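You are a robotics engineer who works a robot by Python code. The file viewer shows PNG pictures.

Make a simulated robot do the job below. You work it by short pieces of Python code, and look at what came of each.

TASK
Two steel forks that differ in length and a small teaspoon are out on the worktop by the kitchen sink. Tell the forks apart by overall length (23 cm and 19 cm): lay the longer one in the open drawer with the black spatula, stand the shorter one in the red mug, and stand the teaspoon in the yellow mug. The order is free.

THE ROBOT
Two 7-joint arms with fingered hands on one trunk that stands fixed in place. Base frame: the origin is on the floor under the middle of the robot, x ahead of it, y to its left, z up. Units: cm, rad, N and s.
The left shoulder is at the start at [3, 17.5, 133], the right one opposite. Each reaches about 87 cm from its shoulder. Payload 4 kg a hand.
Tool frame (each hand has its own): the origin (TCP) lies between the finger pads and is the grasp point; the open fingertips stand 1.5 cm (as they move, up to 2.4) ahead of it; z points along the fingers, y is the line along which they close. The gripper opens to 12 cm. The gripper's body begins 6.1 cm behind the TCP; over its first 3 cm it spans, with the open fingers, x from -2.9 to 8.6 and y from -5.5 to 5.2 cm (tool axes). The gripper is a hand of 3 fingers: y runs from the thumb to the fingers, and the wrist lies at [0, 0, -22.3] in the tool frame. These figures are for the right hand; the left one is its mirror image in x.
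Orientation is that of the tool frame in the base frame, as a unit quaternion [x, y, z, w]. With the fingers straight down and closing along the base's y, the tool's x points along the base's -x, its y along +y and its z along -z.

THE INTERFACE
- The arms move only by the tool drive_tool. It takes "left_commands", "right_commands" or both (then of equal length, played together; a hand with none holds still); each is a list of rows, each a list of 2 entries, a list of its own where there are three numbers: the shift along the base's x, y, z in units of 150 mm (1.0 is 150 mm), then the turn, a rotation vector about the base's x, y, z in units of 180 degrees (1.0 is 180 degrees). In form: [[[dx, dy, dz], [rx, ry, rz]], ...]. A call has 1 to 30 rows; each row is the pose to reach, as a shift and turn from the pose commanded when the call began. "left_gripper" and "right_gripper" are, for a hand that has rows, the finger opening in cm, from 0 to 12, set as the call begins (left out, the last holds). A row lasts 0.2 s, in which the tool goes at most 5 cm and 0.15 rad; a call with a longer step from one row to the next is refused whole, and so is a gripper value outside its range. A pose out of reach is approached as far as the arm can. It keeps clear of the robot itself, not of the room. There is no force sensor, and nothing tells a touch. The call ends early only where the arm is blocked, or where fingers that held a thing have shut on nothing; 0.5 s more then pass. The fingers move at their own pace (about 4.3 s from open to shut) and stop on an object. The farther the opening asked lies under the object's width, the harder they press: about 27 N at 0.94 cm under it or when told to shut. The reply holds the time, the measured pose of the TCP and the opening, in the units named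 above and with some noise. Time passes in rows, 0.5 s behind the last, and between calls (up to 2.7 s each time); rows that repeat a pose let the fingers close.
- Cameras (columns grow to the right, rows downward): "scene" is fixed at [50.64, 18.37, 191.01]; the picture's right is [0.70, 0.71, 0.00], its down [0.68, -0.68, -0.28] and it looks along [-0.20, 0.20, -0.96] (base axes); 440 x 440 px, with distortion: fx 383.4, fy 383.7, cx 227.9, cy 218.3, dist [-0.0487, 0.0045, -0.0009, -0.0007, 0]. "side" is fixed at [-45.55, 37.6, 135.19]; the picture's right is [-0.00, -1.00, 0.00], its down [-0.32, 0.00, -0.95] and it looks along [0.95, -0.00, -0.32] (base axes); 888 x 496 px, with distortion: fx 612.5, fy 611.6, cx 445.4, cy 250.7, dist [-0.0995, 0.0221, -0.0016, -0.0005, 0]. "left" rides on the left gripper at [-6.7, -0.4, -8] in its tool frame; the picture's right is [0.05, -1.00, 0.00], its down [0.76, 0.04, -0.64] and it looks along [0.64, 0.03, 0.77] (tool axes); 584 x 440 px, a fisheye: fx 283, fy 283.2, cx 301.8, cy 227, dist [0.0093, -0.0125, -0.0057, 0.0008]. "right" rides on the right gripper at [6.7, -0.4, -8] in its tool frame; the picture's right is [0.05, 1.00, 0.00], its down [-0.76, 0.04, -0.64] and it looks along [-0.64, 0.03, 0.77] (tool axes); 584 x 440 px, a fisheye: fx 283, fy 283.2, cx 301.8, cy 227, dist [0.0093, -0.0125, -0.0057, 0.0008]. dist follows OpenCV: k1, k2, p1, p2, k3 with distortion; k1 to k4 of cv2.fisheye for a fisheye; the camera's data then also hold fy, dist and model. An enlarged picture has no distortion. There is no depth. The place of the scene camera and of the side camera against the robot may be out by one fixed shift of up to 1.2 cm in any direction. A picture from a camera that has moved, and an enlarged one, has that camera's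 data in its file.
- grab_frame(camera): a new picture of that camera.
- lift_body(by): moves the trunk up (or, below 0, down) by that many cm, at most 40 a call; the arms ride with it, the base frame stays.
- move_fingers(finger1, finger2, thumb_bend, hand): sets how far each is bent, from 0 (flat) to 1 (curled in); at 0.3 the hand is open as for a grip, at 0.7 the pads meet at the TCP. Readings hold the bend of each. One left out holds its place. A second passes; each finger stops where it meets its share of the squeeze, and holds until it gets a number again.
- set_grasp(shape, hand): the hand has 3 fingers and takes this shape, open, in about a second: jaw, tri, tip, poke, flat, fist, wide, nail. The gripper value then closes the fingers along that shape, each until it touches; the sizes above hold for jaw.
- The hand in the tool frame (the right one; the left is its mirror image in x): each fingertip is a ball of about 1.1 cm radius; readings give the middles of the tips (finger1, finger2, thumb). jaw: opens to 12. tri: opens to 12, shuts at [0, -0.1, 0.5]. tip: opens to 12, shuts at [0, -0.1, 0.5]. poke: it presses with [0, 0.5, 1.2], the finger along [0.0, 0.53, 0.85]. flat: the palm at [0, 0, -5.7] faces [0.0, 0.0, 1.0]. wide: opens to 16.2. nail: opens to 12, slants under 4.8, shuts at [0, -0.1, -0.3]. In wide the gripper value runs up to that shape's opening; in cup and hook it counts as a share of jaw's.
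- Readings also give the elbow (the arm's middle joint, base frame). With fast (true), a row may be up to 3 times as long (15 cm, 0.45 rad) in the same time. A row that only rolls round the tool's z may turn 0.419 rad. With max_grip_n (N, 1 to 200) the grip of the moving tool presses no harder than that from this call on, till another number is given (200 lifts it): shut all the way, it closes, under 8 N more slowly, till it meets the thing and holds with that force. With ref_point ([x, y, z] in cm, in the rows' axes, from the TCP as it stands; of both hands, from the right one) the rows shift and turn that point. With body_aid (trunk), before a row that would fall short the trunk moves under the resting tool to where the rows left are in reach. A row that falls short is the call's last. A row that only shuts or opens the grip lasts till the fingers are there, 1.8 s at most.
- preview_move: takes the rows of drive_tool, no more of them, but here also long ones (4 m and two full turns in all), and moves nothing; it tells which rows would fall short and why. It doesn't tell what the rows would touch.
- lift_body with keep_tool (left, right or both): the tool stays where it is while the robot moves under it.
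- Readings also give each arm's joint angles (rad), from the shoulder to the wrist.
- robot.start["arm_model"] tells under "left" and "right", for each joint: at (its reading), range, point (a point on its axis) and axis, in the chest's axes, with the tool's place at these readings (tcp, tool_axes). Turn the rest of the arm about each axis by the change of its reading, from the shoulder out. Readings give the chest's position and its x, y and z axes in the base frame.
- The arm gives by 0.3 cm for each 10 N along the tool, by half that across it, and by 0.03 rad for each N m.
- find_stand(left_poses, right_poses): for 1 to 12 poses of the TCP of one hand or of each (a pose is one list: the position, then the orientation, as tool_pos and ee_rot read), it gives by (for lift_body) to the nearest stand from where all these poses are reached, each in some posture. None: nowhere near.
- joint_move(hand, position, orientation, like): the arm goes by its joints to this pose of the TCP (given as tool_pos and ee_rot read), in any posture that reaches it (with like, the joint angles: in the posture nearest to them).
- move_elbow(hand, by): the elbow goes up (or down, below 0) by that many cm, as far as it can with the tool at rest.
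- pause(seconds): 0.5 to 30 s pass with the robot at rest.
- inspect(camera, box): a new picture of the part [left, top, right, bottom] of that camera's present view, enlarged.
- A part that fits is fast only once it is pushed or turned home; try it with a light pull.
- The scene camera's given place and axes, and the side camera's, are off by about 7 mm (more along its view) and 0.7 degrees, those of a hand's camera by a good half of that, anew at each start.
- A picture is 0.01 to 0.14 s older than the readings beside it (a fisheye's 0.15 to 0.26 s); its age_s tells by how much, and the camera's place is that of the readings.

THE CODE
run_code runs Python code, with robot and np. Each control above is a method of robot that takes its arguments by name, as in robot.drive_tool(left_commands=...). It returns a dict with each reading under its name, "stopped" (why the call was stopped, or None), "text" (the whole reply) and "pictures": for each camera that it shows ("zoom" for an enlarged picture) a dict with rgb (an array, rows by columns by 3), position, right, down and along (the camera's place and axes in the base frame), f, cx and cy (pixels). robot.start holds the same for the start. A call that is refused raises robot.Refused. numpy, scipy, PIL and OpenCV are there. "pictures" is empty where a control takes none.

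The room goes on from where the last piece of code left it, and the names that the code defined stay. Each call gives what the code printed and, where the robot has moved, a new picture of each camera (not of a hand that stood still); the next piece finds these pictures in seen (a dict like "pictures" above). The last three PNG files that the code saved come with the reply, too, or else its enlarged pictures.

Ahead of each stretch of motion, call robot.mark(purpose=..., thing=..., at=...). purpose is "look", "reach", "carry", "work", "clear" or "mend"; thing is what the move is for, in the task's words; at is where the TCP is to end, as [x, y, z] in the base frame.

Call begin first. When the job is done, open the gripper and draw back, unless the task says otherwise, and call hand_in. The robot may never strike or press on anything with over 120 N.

Request:
begin()

```text
The code runs in /workdir/runs/start0.
time: 0.0
left_tool_pos: [33.35, 36.61, 128.06]
left_ee_rot: [0.0, 1.0, 0.0, 0.0]
left_gripper_width: 11.99
left_shape: jaw
left_bend: [0.3, 0.3, 0.3]
left_fingertips: [[-1.5, 7.16, 0.5], [1.48, 7.1, 0.49], [0.01, -7.24, 0.32]]
left_joint angles: [0.281, -0.003, -0.094, 2.035, -0.386, 1.012, 1.386]
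left_elbow: [6.12, 29.81, 164.09]
right_tool_pos: [44.1, 7.59, 127.97]
right_ee_rot: [-0.001, 1.0, 0.0, 0.0]
right_gripper_width: 11.97
right_shape: jaw
right_bend: [0.3, 0.3, 0.3]
right_fingertips: [[1.5, 7.03, 0.55], [-1.51, 7.01, 0.48], [0.02, -7.17, 0.32]]
right_joint angles: [-0.344, 0.728, 0.419, 1.536, -0.578, 1.23, -0.592]
right_elbow: [25.76, -16.02, 157.68]
trunk travel left (down, up): [-39.2, 14.8]
chest position: [-0.02, 0.01, 132.93]
chest axes: [[1.0, 0.0, -0.0003], [0.0, 1.0, -0.0001], [0.0003, 0.0001, 1.0]]
at 0 s; pictures: scene, right, left, side
```

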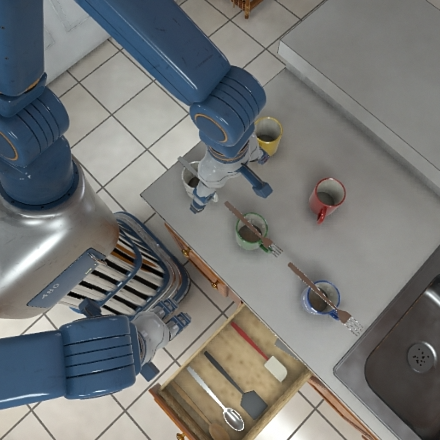

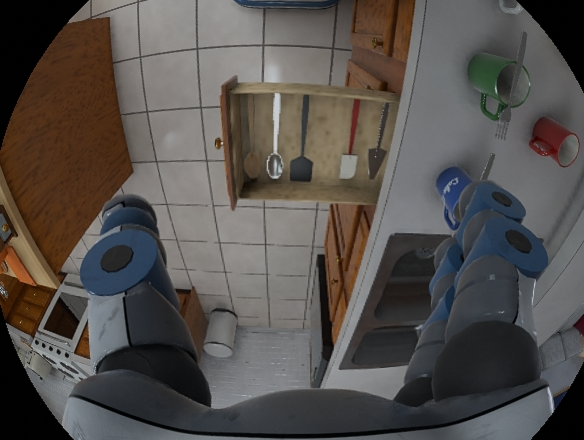

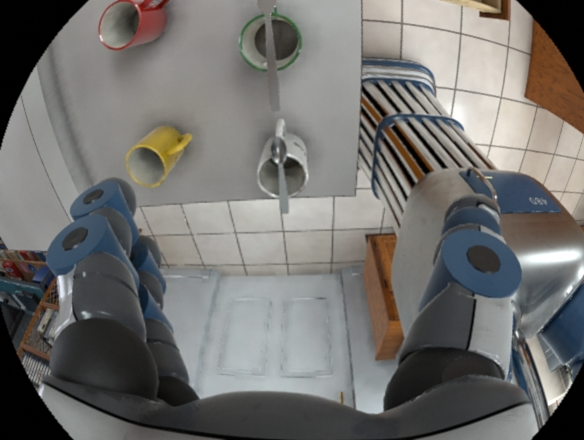

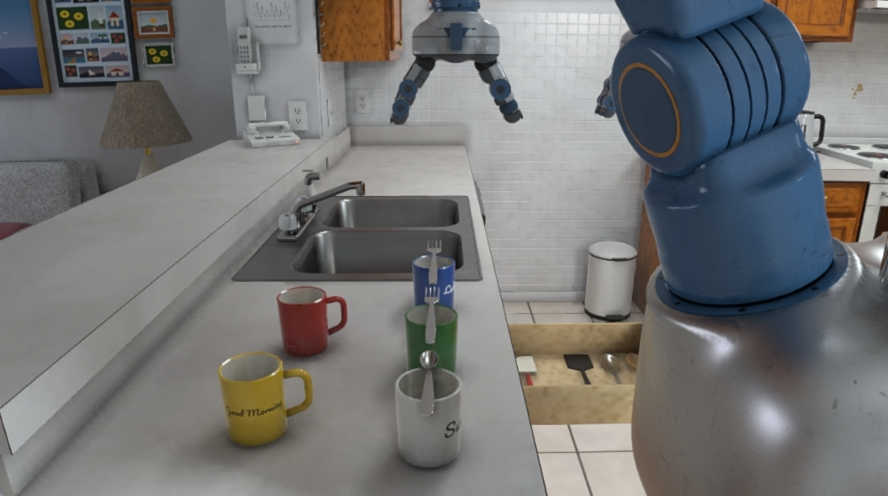

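```python
import json, os
from PIL import Image
print(robot.start.keys())
print(robot.start['arm_model'])
P0 = robot.start['pictures']
for k,v in P0.items():
    print(k, {a:(b if a!='rgb' else b.shape) for a,b in v.items()})
z1 = robot.inspect(camera='scene', box=[160,100,380,320+20])
print({a:(b if a!='rgb' else b.shape) for a,b in z1['pictures']['zoom'].items()})
z2 = robot.inspect(camera='side', box=[200,220,480,480])
z3 = robot.inspect(camera='left', box=[80,0,330,230])
```

```text
dict_keys(['stopped', 'text', 'time', 'left_tool_pos', 'left_ee_rot', 'left_gripper_width', 'left_shape', 'left_bend', 'left_fingertips', 'left_joint angles', 'left_elbow', 'right_tool_pos', 'right_ee_rot', 'right_gripper_width', 'right_shape', 'right_bend', 'right_fingertips', 'right_joint angles', 'right_elbow', 'trunk travel left (down, up)', 'chest position', 'chest axes', 'pictures', 'arm_model'])
{'left': {'at': [0.281, -0.00349, -0.09477, 2.03523, -0.38607, 1.01159, 1.38544], 'range': [[-2.25147, 2.25147], [-1.46608, 2.05949], [-2.56563, 2.56563], [0.03491, 2.56563], [-2.86234, 2.86234], [-2.00713, 2.00713], [-3.00197, 3.00197]], 'point': [[2.96, 12.01, -15.01], [2.96, 17.49, 0.02], [2.92, 20.91, 9.4], [6.19, 30.12, 30.86], [15.87, 33.31, 28.47], [33.27, 36.58, 17.39], [33.28, 36.58, 10.39]], 'axis': [[-0.0003, 0.3429, 0.9394], [-0.2772, 0.9025, -0.3295], [0.0036, -0.3419, -0.9397], [-0.3669, 0.8737, -0.3193], [-0.8334, -0.1562, 0.5302], [-0.1843, 0.9829, -0.0001], [-0.0003, 0.0, 1.0]], 'slides': [False, False, False, False, False, False, False], 'tcp': [33.28, 36.58, -4.86], 'tool_axes': [[-1.0, 0.0, -0.0003], [0.0, 1.0, 0.0], [0.0003, 0.0, -1.0]]}, 'right': {'at': [-0.34331, 0.72867, 0.41923, 1.53519, -0.57701, 1.23116, -0.59236], 'range': [[-2.25147, 2.25147], [-1.46608, 2.05949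], [-2.56563, 2.56563], [0.03491, 2.56563], [-2.86234, 2.86234], [-2.00713, 2.00713], [-3.00197, 3.00197]], 'point': [[2.96, -12.02, -15.01], [2.96, -17.51, 0.02], [9.21, -17.96, 7.79], [25.63, -16.19, 24.61], [33.0, -8.77, 24.18], [44.01, 7.57, 17.22], [44.01, 7.57, 10.22]], 'axis': [[0.0003, 0.343, -0.9394], [-0.3368, 0.8845, 0.3228], [0.6267, -0.0453, 0.7779], [-0.5937, 0.6189, 0.5143], [0.5268, 0.782, -0.3331], [-0.8294, 0.5587, -0.0001], [0.0002, 0.0001, -1.0]], 'slides': [False, False, False, False, False, False, False], 'tcp': [44.01, 7.57, -5.04], 'tool_axes': [[-1.0, 0.0003, -0.0002], [0.0003, 1.0, 0.0001], [0.0002, 0.0001, -1.0]]}}
scene {'position': array([ 50.64,  18.37, 191.01]), 'right': array([0.7049, 0.7093, 0.    ]), 'down': array([ 0.6816, -0.6775, -0.2765]), 'along': array([-0.1961,  0.195 , -0.961 ]), 'f': 383.4, 'cx': 227.9, 'cy': 218.3, 'fy': 383.7, 'dist': array([-0.0487,  0.0045, -0.0009, -0.0007,  0.    ]), 'model': 'radial', 'age_s': 0.061, 'rgb': (440, 440, 3)}
right {'position': array([ 37.37,   7.17, 135.8 ]), 'right': array([-0.0538,  0.9986, -0.0011]), 'down': array([0.7637, 0.0417, 0.6442]), 'along': array([ 0.6434,  0.0338, -0.7649]), 'f': 283.0, 'cx': 301.8, 'cy': 227.0, 'fy': 283.2, 'dist': array([ 0.0093, -0.0125, -0.0057,  0.0008]), 'model': 'fisheye', 'age_s': 0.207, 'rgb': (440, 584, 3)}
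left {'position': array([ 40.14,  36.26, 136.16]), 'right': array([-5.520e-02, -9.984e-01,  7.000e-04]), 'down': array([-0.7647,  0.0427,  0.6429]), 'along': array([-0.642 ,  0.0349, -0.766 ]), 'f': 283.0, 'cx': 301.8, 'cy': 227.0, 'fy': 283.2, 'dist': array([ 0.0093, -0.0125, -0.0057,  0.0008]), 'model': 'fisheye', 'age_s': 0.185, 'rgb': (440, 584, 3)}
side {'position': array([-45.55,  37.6 , 135.19]), 'right': array([-0.0011, -1.    ,  0.    ]), 'down': array([-3.166e-01,  3.000e-04, -9.485e-01]), 'along': array([ 0.9485, -0.001 , -0.3166]), 'f': 612.5, 'cx': 445.4, 'cy': 250.7, 'fy': 611.6, 'dist': array([-0.0995,  0.0221, -0.0016, -0.0005,  0.    ]), 'model': 'radial', 'age_s': 0.099, 'rgb': (496, 888, 3)}
{'position': array([ 50.64,  18.37, 191.01]), 'right': array([0.7049, 0.7093, 0.    ]), 'down': array([ 0.6816, -0.6775, -0.2765]), 'along': array([-0.1961,  0.195 , -0.961 ]), 'f': 694.1, 'cx': 142.0, 'cy': 216.4, 'age_s': 0.061, 'rgb': (440, 440, 3)}
at 0 s; pictures: 002_zoom.png, 003_zoom.png, 004_zoom.png
```

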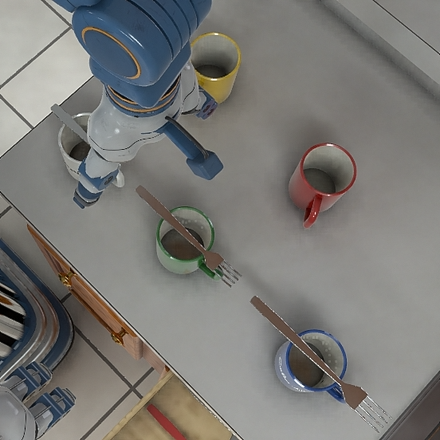

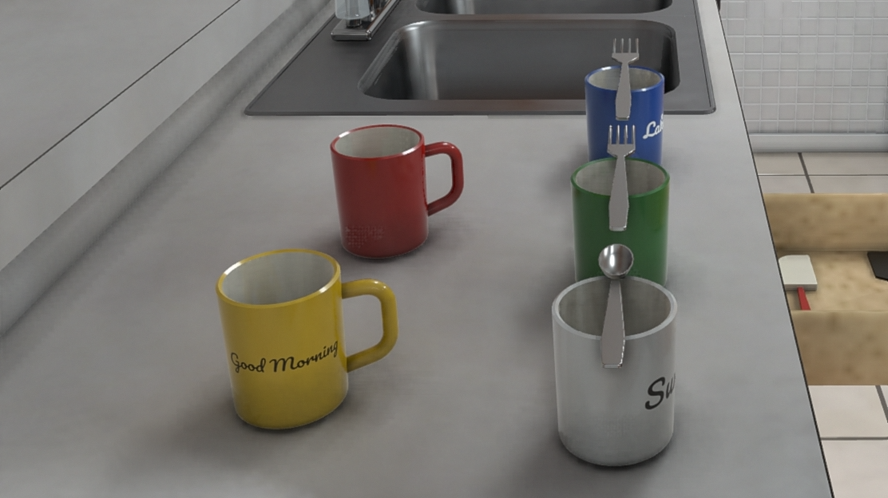

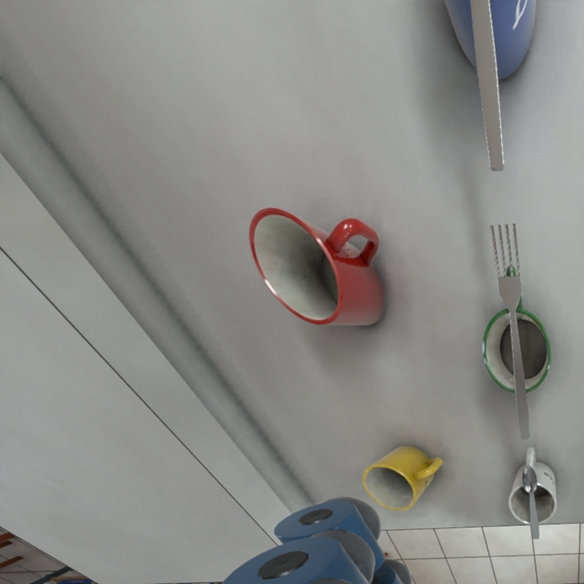

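```python
import cv2
from scipy.spatial.transform import Rotation as Rot
np.set_printoptions(precision=3, suppress=True)
def camR(p): return np.array([p['right'],p['down'],p['along']])
def Kmat(p): return np.array([[p['f'],0,p['cx']],[0,p.get('fy',p['f']),p['cy']],[0,0,1.]])
def ray(p,uv):
    pts=np.array(uv,float).reshape(1,1,2)
    m=p.get('model')
    if m=='fisheye': n=cv2.fisheye.undistortPoints(pts,Kmat(p),np.array(p['dist'],float))[0,0]
    elif m=='radial': n=cv2.undistortPoints(pts,Kmat(p),np.array(p['dist'],float))[0,0]
    else: n=np.array([(uv[0]-p['cx'])/p['f'],(uv[1]-p['cy'])/p.get('fy',p['f'])])
    d=camR(p).T@np.array([n[0],n[1],1.]); return np.array(p['position'],float), d/np.linalg.norm(d)
def proj(p,X):
    X=np.array(X,float).reshape(-1,3)
    c=(X-np.array(p['position']))@camR(p).T
    m=p.get('model')
    if m=='fisheye': uv=cv2.fisheye.projectPoints(c.reshape(-1,1,3),np.zeros(3),np.zeros(3),Kmat(p),np.array(p['dist'],float))[0].reshape(-1,2)
    elif m=='radial': uv=cv2.projectPoints(c,np.zeros(3),np.zeros(3),Kmat(p),np.array(p['dist'],float))[0].reshape(-1,2)
    else: uv=np.stack([p['f']*c[:,0]/c[:,2]+p['cx'],p.get('fy',p['f'])*c[:,1]/c[:,2]+p['cy']],1)
    return uv
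def onz(p,uv,z):
    o,d=ray(p,uv); return o+d*(z-o[2])/d[2]
def tri(obs):
    A=np.zeros((3,3));b=np.zeros(3);R=[]
    for p,uv in obs:
        o,d=ray(p,uv);M=np.eye(3)-np.outer(d,d);A+=M;b+=M@o;R.append((M,o))
    X=np.linalg.solve(A,b); return X,np.array([np.linalg.norm(M@(X-o)) for M,o in R])
def save(p,name,s=2):
    im=Image.fromarray(p['rgb'] if isinstance(p,dict) else p); im=im.resize((int(im.width*s),int(im.height*s)),Image.BICUBIC); im.save(name)
def zoom(cam,box): return robot.inspect(camera=cam,box=box)['pictures']['zoom']
sF1=zoom('scene',[215,190,295,270]); sF2=zoom('scene',[280,255,370,345]); sd=zoom('side',[380,230,480,350])
save(sF1,'a.png');save(sF2,'b.png');save(sd,'c.png',1.5)
print(sd['rgb'].shape)
```

```text
(498, 888, 3)
at 0 s; pictures: a.png, b.png, c.png
```

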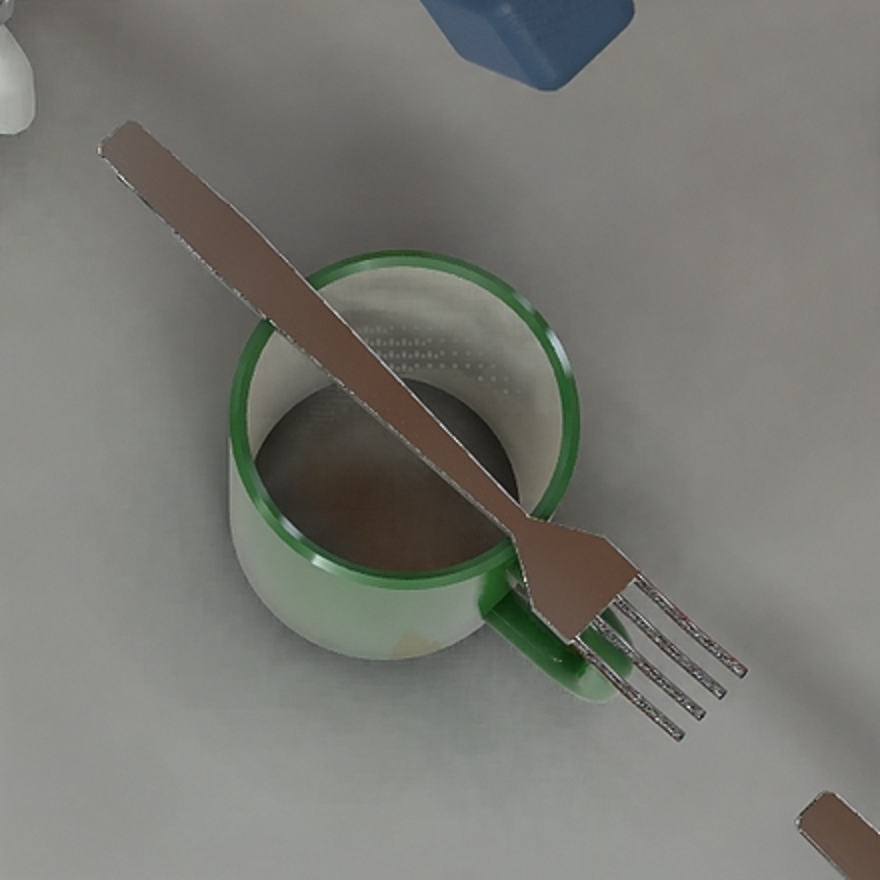

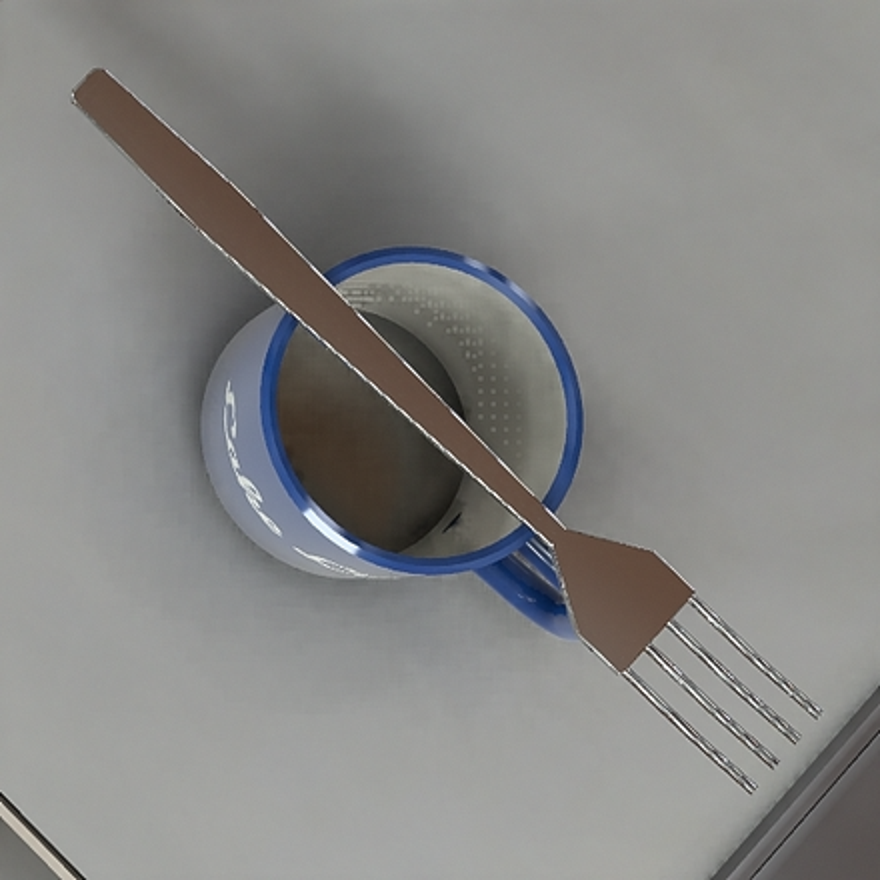

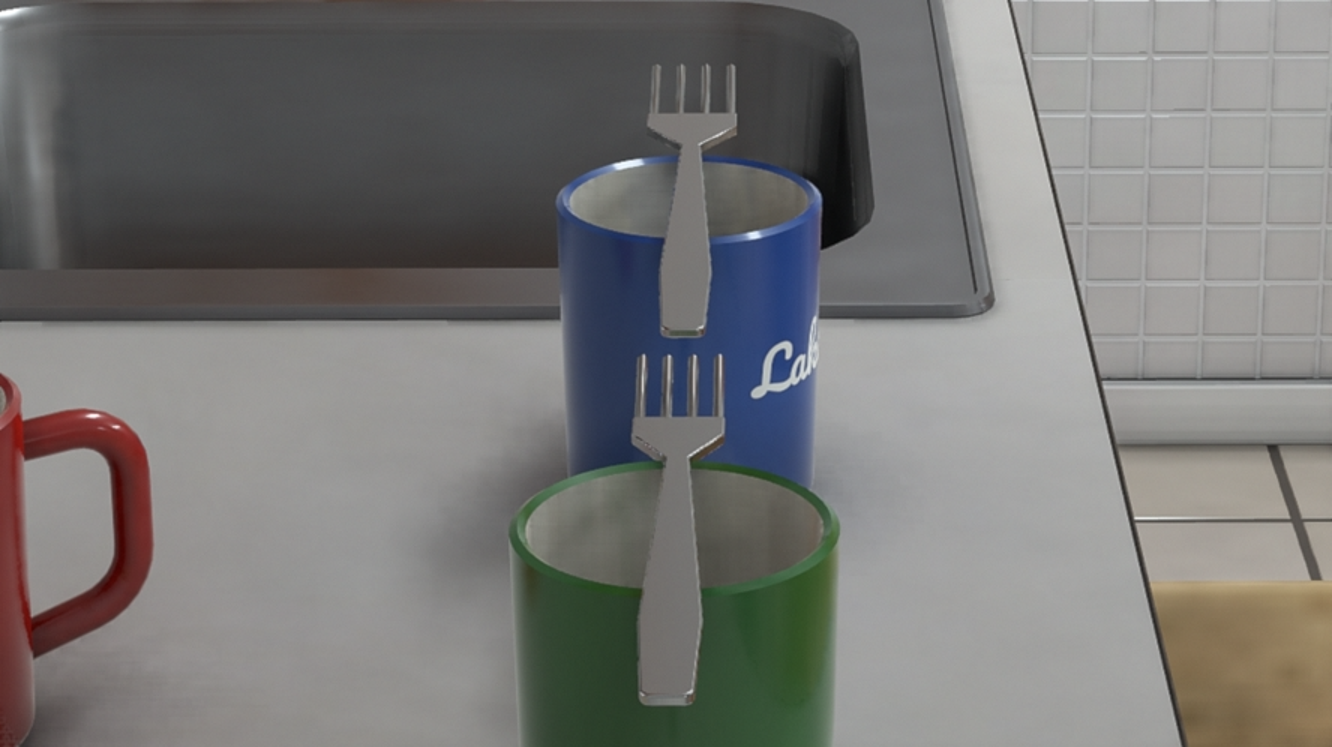

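```python
def U(u,v,s): return ((u+0.5)/s-0.5,(v+0.5)/s-0.5)
f1h=tri([(sF1,U(115,135,2)),(sd,U(666,694,1.5))]); f1t=tri([(sF1,U(714,708,2)),(sd,U(680,355,1.5))])
f2h=tri([(sF2,U(86,82,2)),(sd,U(683,330,1.5))]); f2t=tri([(sF2,U(789,754,2)),(sd,U(694,65,1.5))])
print(f1h,f1t,np.linalg.norm(f1h[0]-f1t[0]));print(f2h,f2t,np.linalg.norm(f2h[0]-f2t[0]))
lS=zoom('left',[232,110,338,220]); lF=zoom('left',[220,0,330,115]); rF=zoom('right',[460,20,584,170])
save(lS,'a.png',1.5);save(lF,'b.png',1.5);save(rF,'c.png',1.5)
print(lS['rgb'].shape)
```

```text
(array([28.125, 39.723, 97.795]), array([0.135, 0.135])) (array([47.237, 39.741, 97.964]), array([0.082, 0.082])) 19.112875971327504
(array([50.315, 39.752, 97.465]), array([0.112, 0.112])) (array([73.54 , 39.775, 97.663]), array([0.062, 0.062])) 23.225701711576974
(584, 584, 3)
at 0 s; pictures: a.png, b.png, c.png
```

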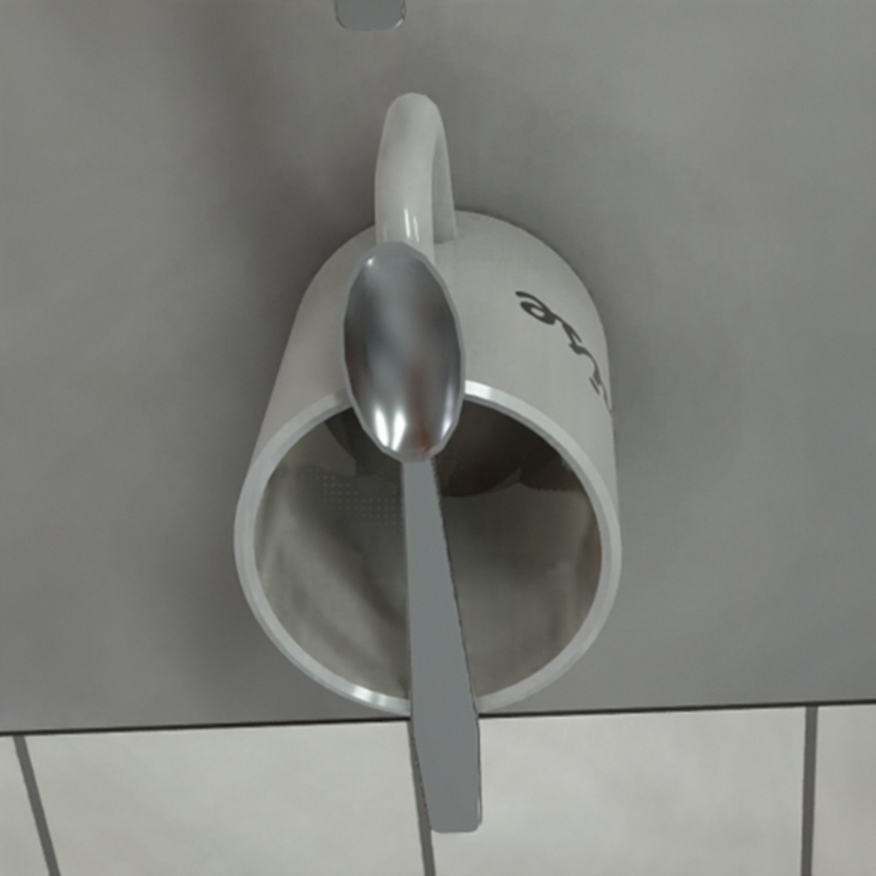

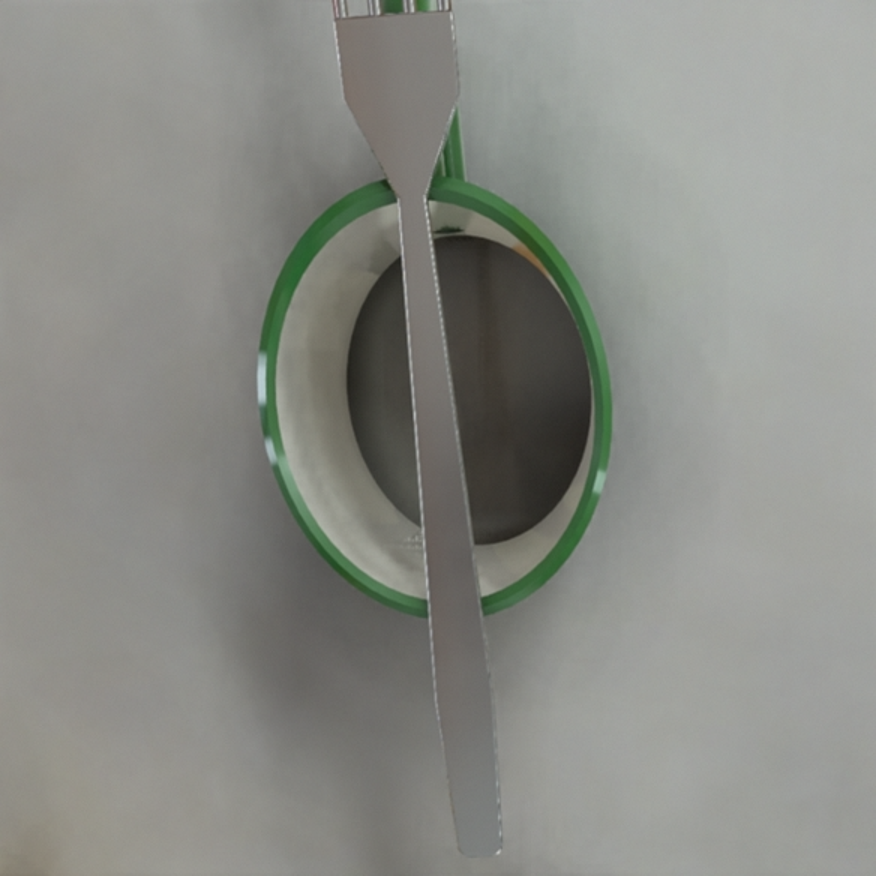

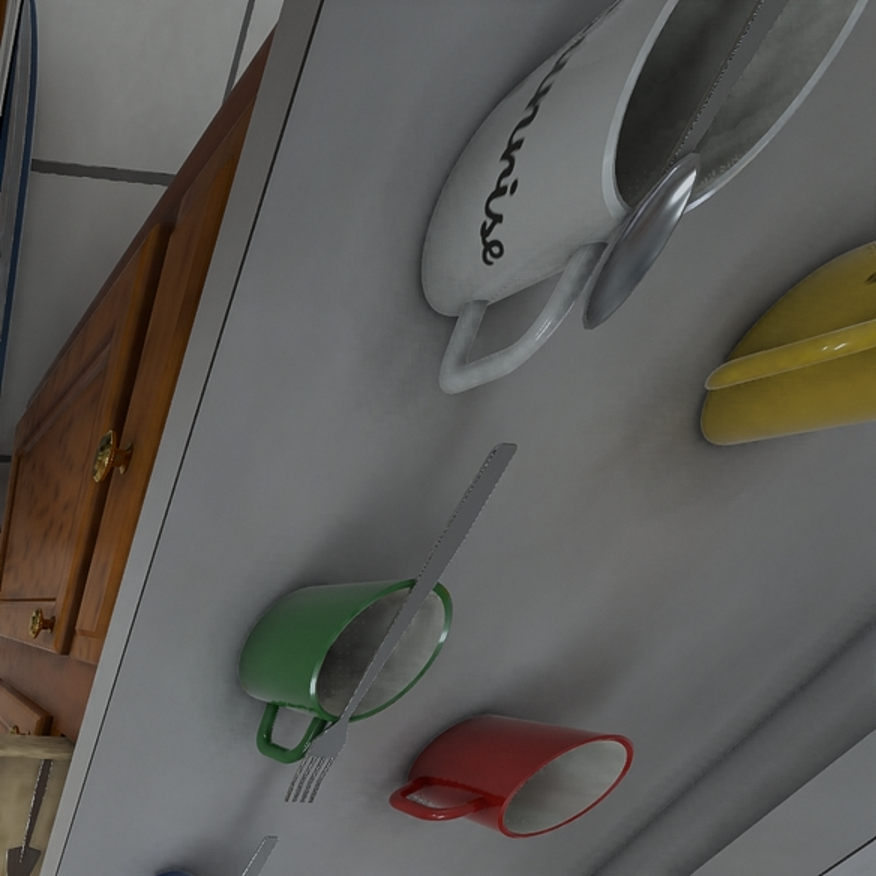

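```python
print('f1h', tri([(lF,U(480,853,1.5)),(rF,U(508,444,1.5))]))
print('f1h all', tri([(lF,U(480,853,1.5)),(rF,U(508,444,1.5)),(sF1,U(115,135,2)),(sd,U(666,694,1.5))]))
Z2=z2['pictures']['zoom'];Z3=z3['pictures']['zoom'];Z1=z1['pictures']['zoom']
print('f1t', tri([(Z3,(503.5,224)),(rF,U(299,802,1.5))]))
print('f2h', tri([(Z3,(497,169)),(rF,U(271,837,1.5))]))
print('sp h', tri([(lS,U(456,830,1.5)),(Z2,(612,364))]), tri([(lS,U(456,830,1.5)),(Z2,(612,364)),(Z1,(53,107))]))
print('sp t', tri([(lS,U(398,243,1.5)),(Z2,(616,244))]), tri([(lS,U(398,243,1.5)),(rF,U(590,327,1.5))]))
sD=zoom('scene',[145,290,325,440]); rD=zoom('right',[210,60,410,220]); sM=zoom('scene',[240,105,360,230])
save(sD,'a.png',2);save(rD,'b.png',1.7);save(sM,'c.png',2)
```

```text
f1h (array([29.068, 40.463, 97.532]), array([0.134, 0.134]))
f1h all (array([28.75 , 40.05 , 97.649]), array([0.469, 0.539, 0.664, 0.479]))
f1t (array([48.274, 40.155, 98.457]), array([0.024, 0.024]))
f2h (array([51.489, 40.278, 97.676]), array([0.039, 0.039]))
sp h (array([11.065, 40.048, 97.736]), array([0.534, 0.534])) (array([10.845, 39.96 , 97.787]), array([0.657, 0.451, 0.28 ]))
sp t (array([25.146, 39.996, 98.019]), array([0.374, 0.374])) (array([25.449, 40.312, 98.369]), array([0.16, 0.16]))
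at 0 s; pictures: a.png, b.png, c.png
```

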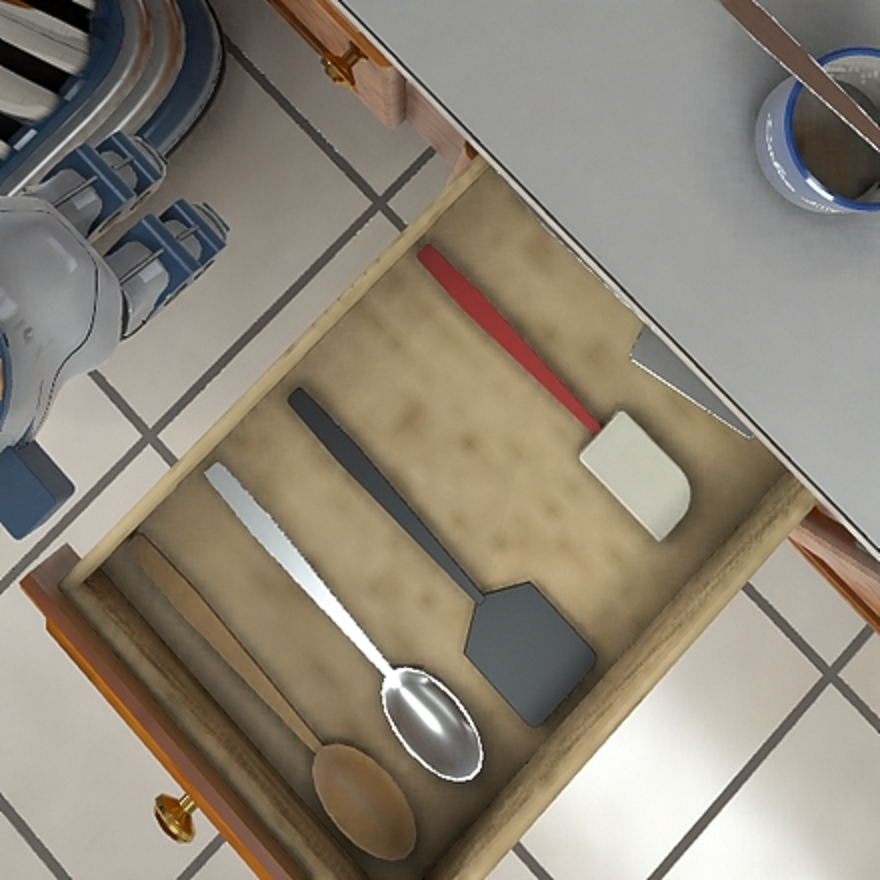

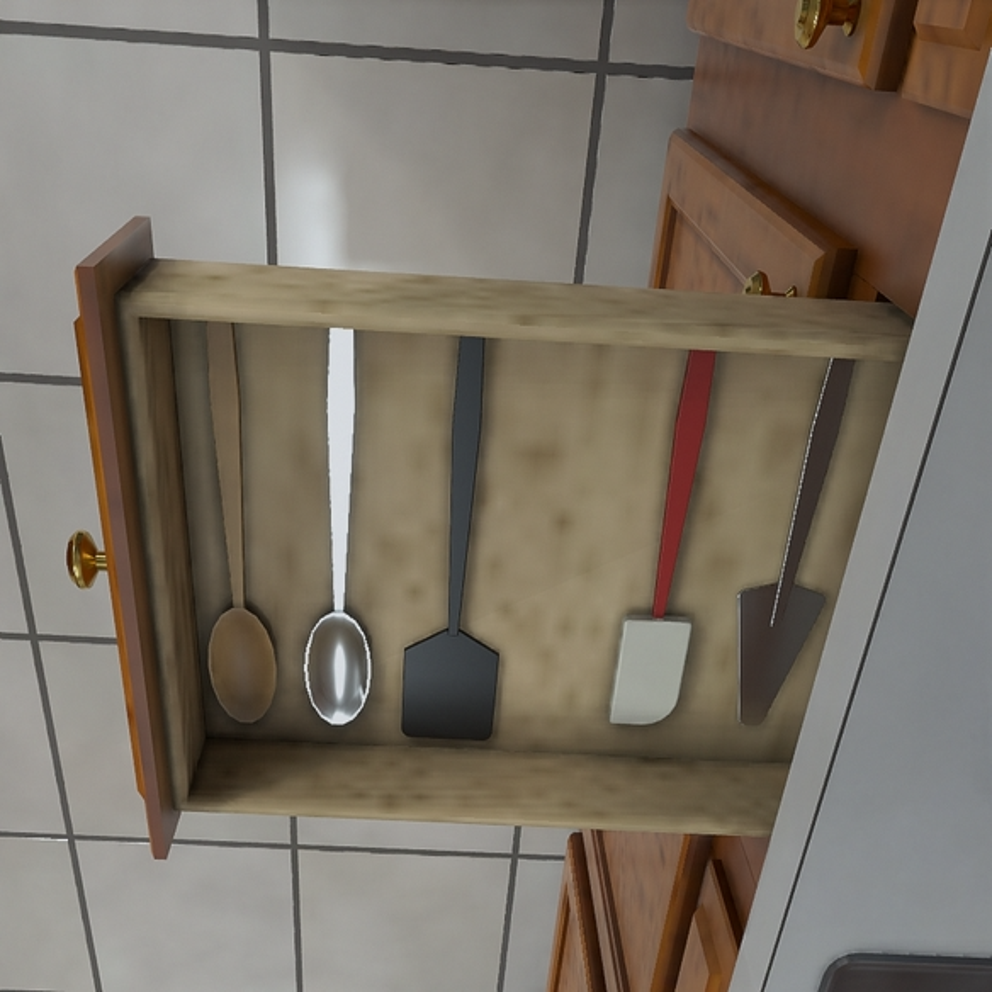

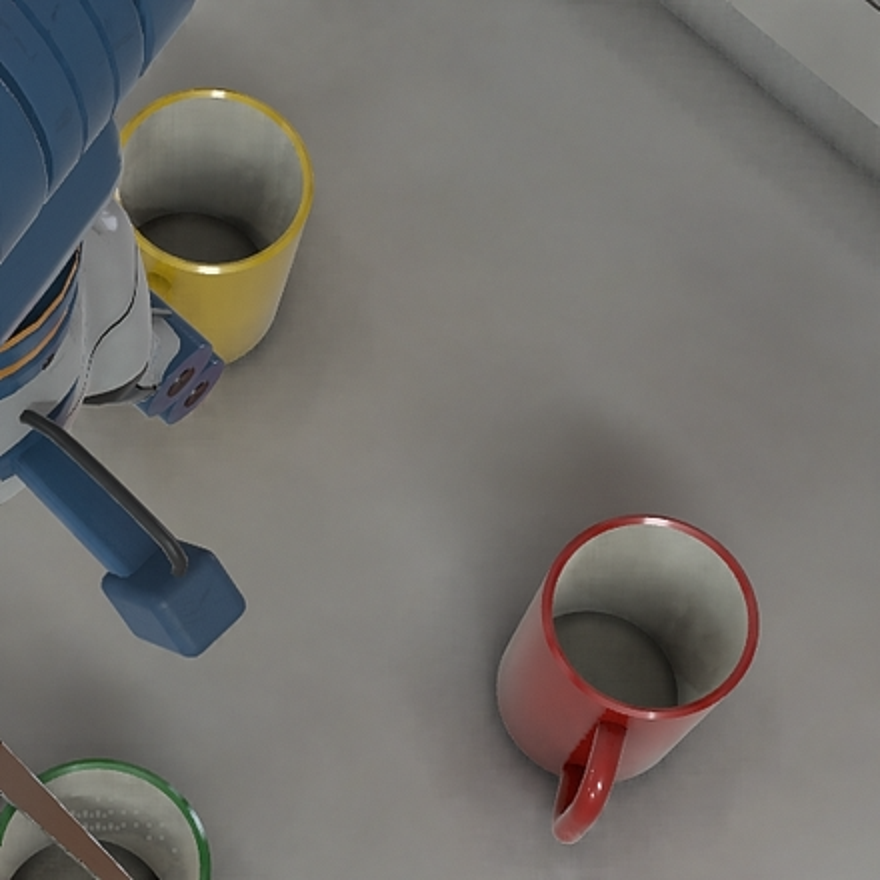

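```python
def T(a,b): return tri([(sD,U(*a,2)),(rD,U(*b,1.7))])
print('spat neck',T((482,600),(454,633)))
print('spat corner y+',T((529,582),(498,653)))
print('spat corner y-',T((465,651),(405,649)))
print('scraper c1',T((580,457),(624,619)))
print('scraper c2',T((622,410),(691,621)))
print('scraper c3',T((659,541),(611,722)))
print('cake corner',T((630,358),(738,592)))
print('front top corner',T((20,582),(76,267)))
print('knob',T((172,822),(78,560)))
print('inner corner top',T((82,584),(140,317)))
from scipy.optimize import least_squares
def fitcircle(obs,x0):
    def res(x):
        r=[]
        for p,pts in obs:
            for uv in pts:
                X=onz(p,uv,x[2]); r.append(np.hypot(X[0]-x[0],X[1]-x[1])-x[3])
        return r
    s=least_squares(res,x0); return s.x,np.abs(s.fun).max()
lY=zoom('left',[115,115,200,200]); lR=zoom('left',[90,0,175,65]); sdM=zoom('side',[205,275,365,455])
save(lY,'a.png',1.5);save(lR,'b.png',1.5);save(sdM,'c.png',1.5)
```

```text
spat neck (array([66.461,  8.887, 76.03 ]), array([0.072, 0.072]))
spat corner y+ (array([67.792, 11.441, 75.481]), array([0.087, 0.087]))
spat corner y- (array([67.688,  6.247, 75.777]), array([0.091, 0.091]))
scraper c1 (array([65.271, 18.306, 75.537]), array([0.247, 0.247]))
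scraper c2 (array([65.239, 21.992, 75.429]), array([0.224, 0.224]))
scraper c3 (array([71.554, 18.344, 75.891]), array([0.14, 0.14]))
cake corner (array([63.688, 24.457, 74.744]), array([0.288, 0.288]))
front top corner (array([47.38 , -6.417, 86.919]), array([0.21, 0.21]))
knob (array([ 61.891, -10.291,  79.533]), array([0.21, 0.21]))
inner corner top (array([49.68 , -4.901, 83.887]), array([0.161, 0.161]))
at 0 s; pictures: a.png, b.png, c.png
```

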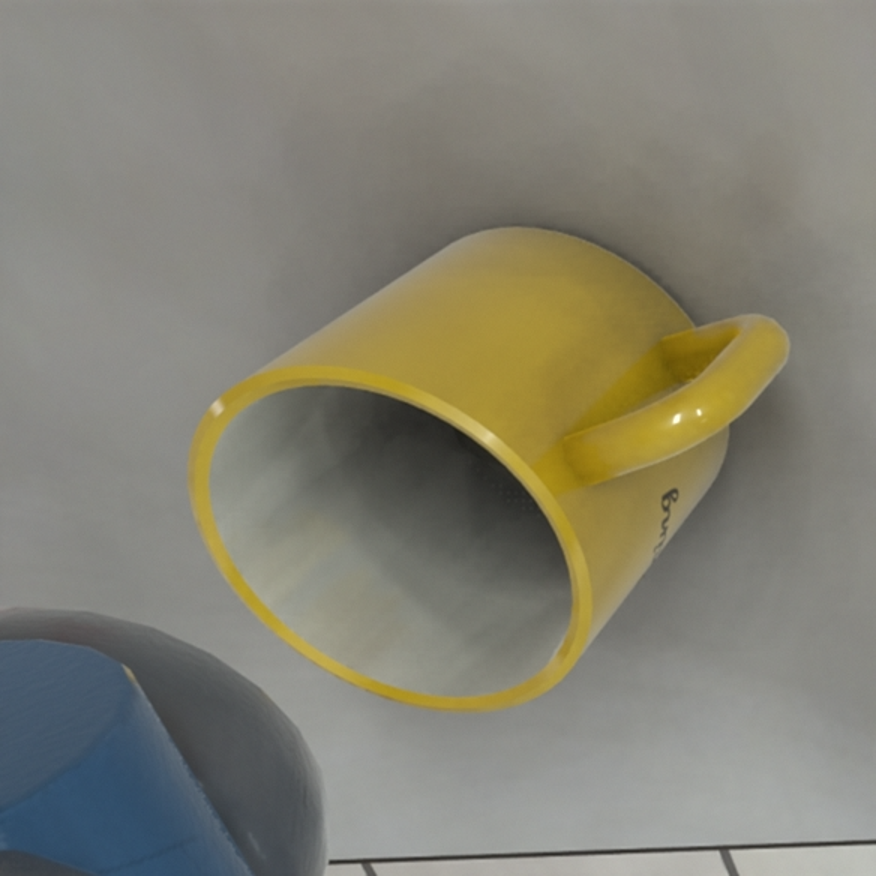

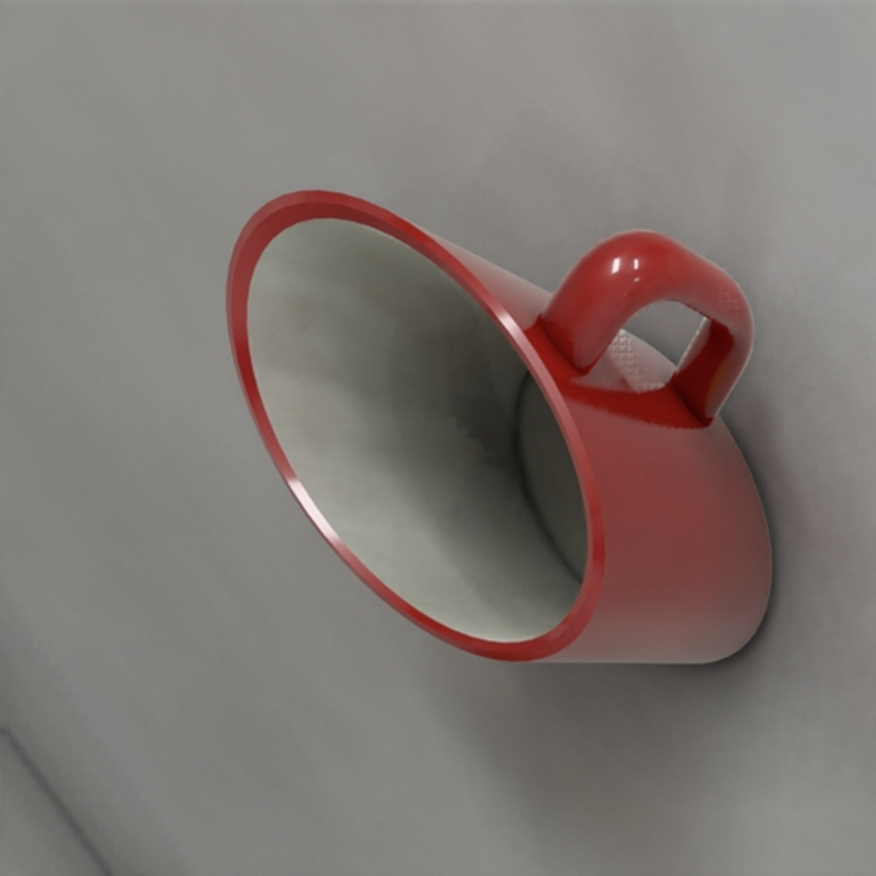

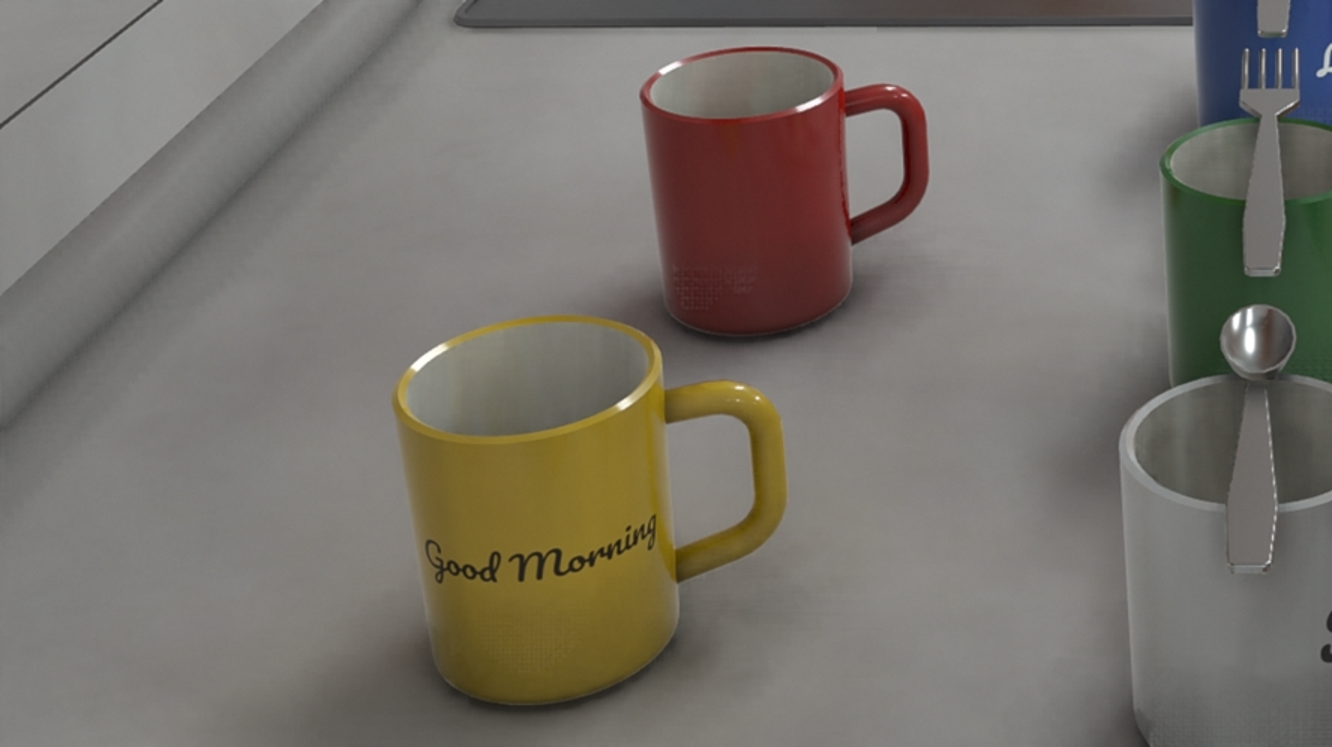

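```python
def UU(l,s): return [U(a,b,s) for a,b in l]
oY=[(lY,UU([(189,470),(215,402),(320,365),(490,430),(594,600),(560,682),(470,712),(330,672),(225,580)],1.5)),
    (sdM,UU([(392,402),(440,345),(555,315),(640,332),(662,362),(620,412),(490,445),(420,432)],1.5)),
    (sM,UU([(210,88),(290,120),(314,182),(285,245),(210,275),(145,250),(135,118)],2))]
oR=[(lR,UU([(315,190),(226,295),(285,480),(400,612),(510,661),(605,550),(555,375),(430,238)],1.5)),
    (sdM,UU([(640,97),(680,60),(765,46),(843,77),(810,110),(725,125),(660,114)],1.5)),
    (sM,UU([(650,515),(735,555),(759,620),(730,690),(655,719),(570,682),(541,610),(572,543)],2))]
for n,o,x0 in (('Y',oY,[20,60,97,4]),('R',oR,[45,60,97,4])):
    print(n,fitcircle(o,x0),fitcircle(o[1:],x0))
    for p,pts in o:
        X=np.array([onz(p,uv,97.3) for uv in pts]); s=least_squares(lambda c:np.hypot(X[:,0]-c[0],X[:,1]-c[1])-c[2],[x0[0],x0[1],4]); print('   ',s.x)
# base height: nearest base point seen from side
for z in (86,87,88,89): print(z,onz(sdM,U(530,706,1.5),z),onz(sdM,U(748,337,1.5),z), onz(sD,U(640,320,2),z))
oG=[(lF,UU([(257,380),(300,245),(370,186),(500,198),(580,290),(612,420),(580,540),(510,608),(400,612),(300,530)],1.5)),(sF1,UU([(400,250),(530,300),(580,420),(400,590),(270,525),(228,420)],2)),(sd,UU([(509,535),(600,472),(750,468),(840,525),(760,590),(590,590)],1.5))]
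print('G',fitcircle(oG,[38,40,97,4]))
oW=[(lS,UU([(234,540),(290,420),(520,395),(600,470),(622,560),(580,660),(500,708),(370,708),(270,640)],1.5)),(Z2,[(552,307),(580,282),(650,282),(677,307),(650,335),(580,335)])]
print('W',fitcircle(oW,[18,40,97,4]))
oB=[(sF2,UU([(410,246),(540,295),(584,410),(430,575),(310,530),(259,400)],2)),(sd,UU([(556,202),(620,163),(760,162),(822,198),(760,238),(620,238)],1.5))]
print('B',fitcircle(oB,[60,40,97,4]))
# ledge
print(tri([(P0['scene'],(279,41)),(P0['side'],(0,408))]))
```

```text
Y (array([21.946, 62.92 , 97.268,  4.085]), np.float64(0.9066560051791814)) (array([21.43 , 62.287, 97.502,  4.017]), np.float64(0.508705237018952))
    [22.296 63.641  4.104]
    [21.765 62.03   3.973]
    [21.383 62.812  4.031]
R (array([45.872, 61.442, 97.019,  4.112]), np.float64(1.0355331486848165)) (array([45.355, 61.031, 97.181,  4.028]), np.float64(0.3963484875196528))
    [46.574 61.945  4.082]
    [45.092 60.61   4.014]
    [45.329 61.283  4.039]
86 [20.818 62.857 86.   ] [45.12  61.272 86.   ] [61.309 25.905 86.   ]
87 [19.468 62.344 87.   ] [43.277 60.791 87.   ] [61.208 25.833 87.   ]
88 [18.119 61.83  88.   ] [41.434 60.31  88.   ] [61.106 25.762 88.   ]
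89 [16.77  61.317 89.   ] [39.591 59.828 89.   ] [61.004 25.69  89.   ]
G (array([38.273, 40.048, 97.059,  4.087]), np.float64(0.6142081288690133))
W (array([17.999, 40.146, 97.298,  4.051]), np.float64(0.6766965200610597))
B (array([61.855, 39.771, 97.124,  4.056]), np.float64(0.2823335451399922))
(array([  5.563,  83.502, 101.204]), array([0.322, 0.322]))
at 0 s; pictures: none, as the robot has not moved
```

```python
h1=zoom('side',[375,0,540,130]); h2=zoom('scene',[130,295,205,385]); h3=zoom('scene',[180,130,280,220])
save(h1,'a.png',1.5);save(h2,'b.png',2);save(h3,'c.png',2)
```

```text
at 0 s; pictures: a.png, b.png, c.png
```

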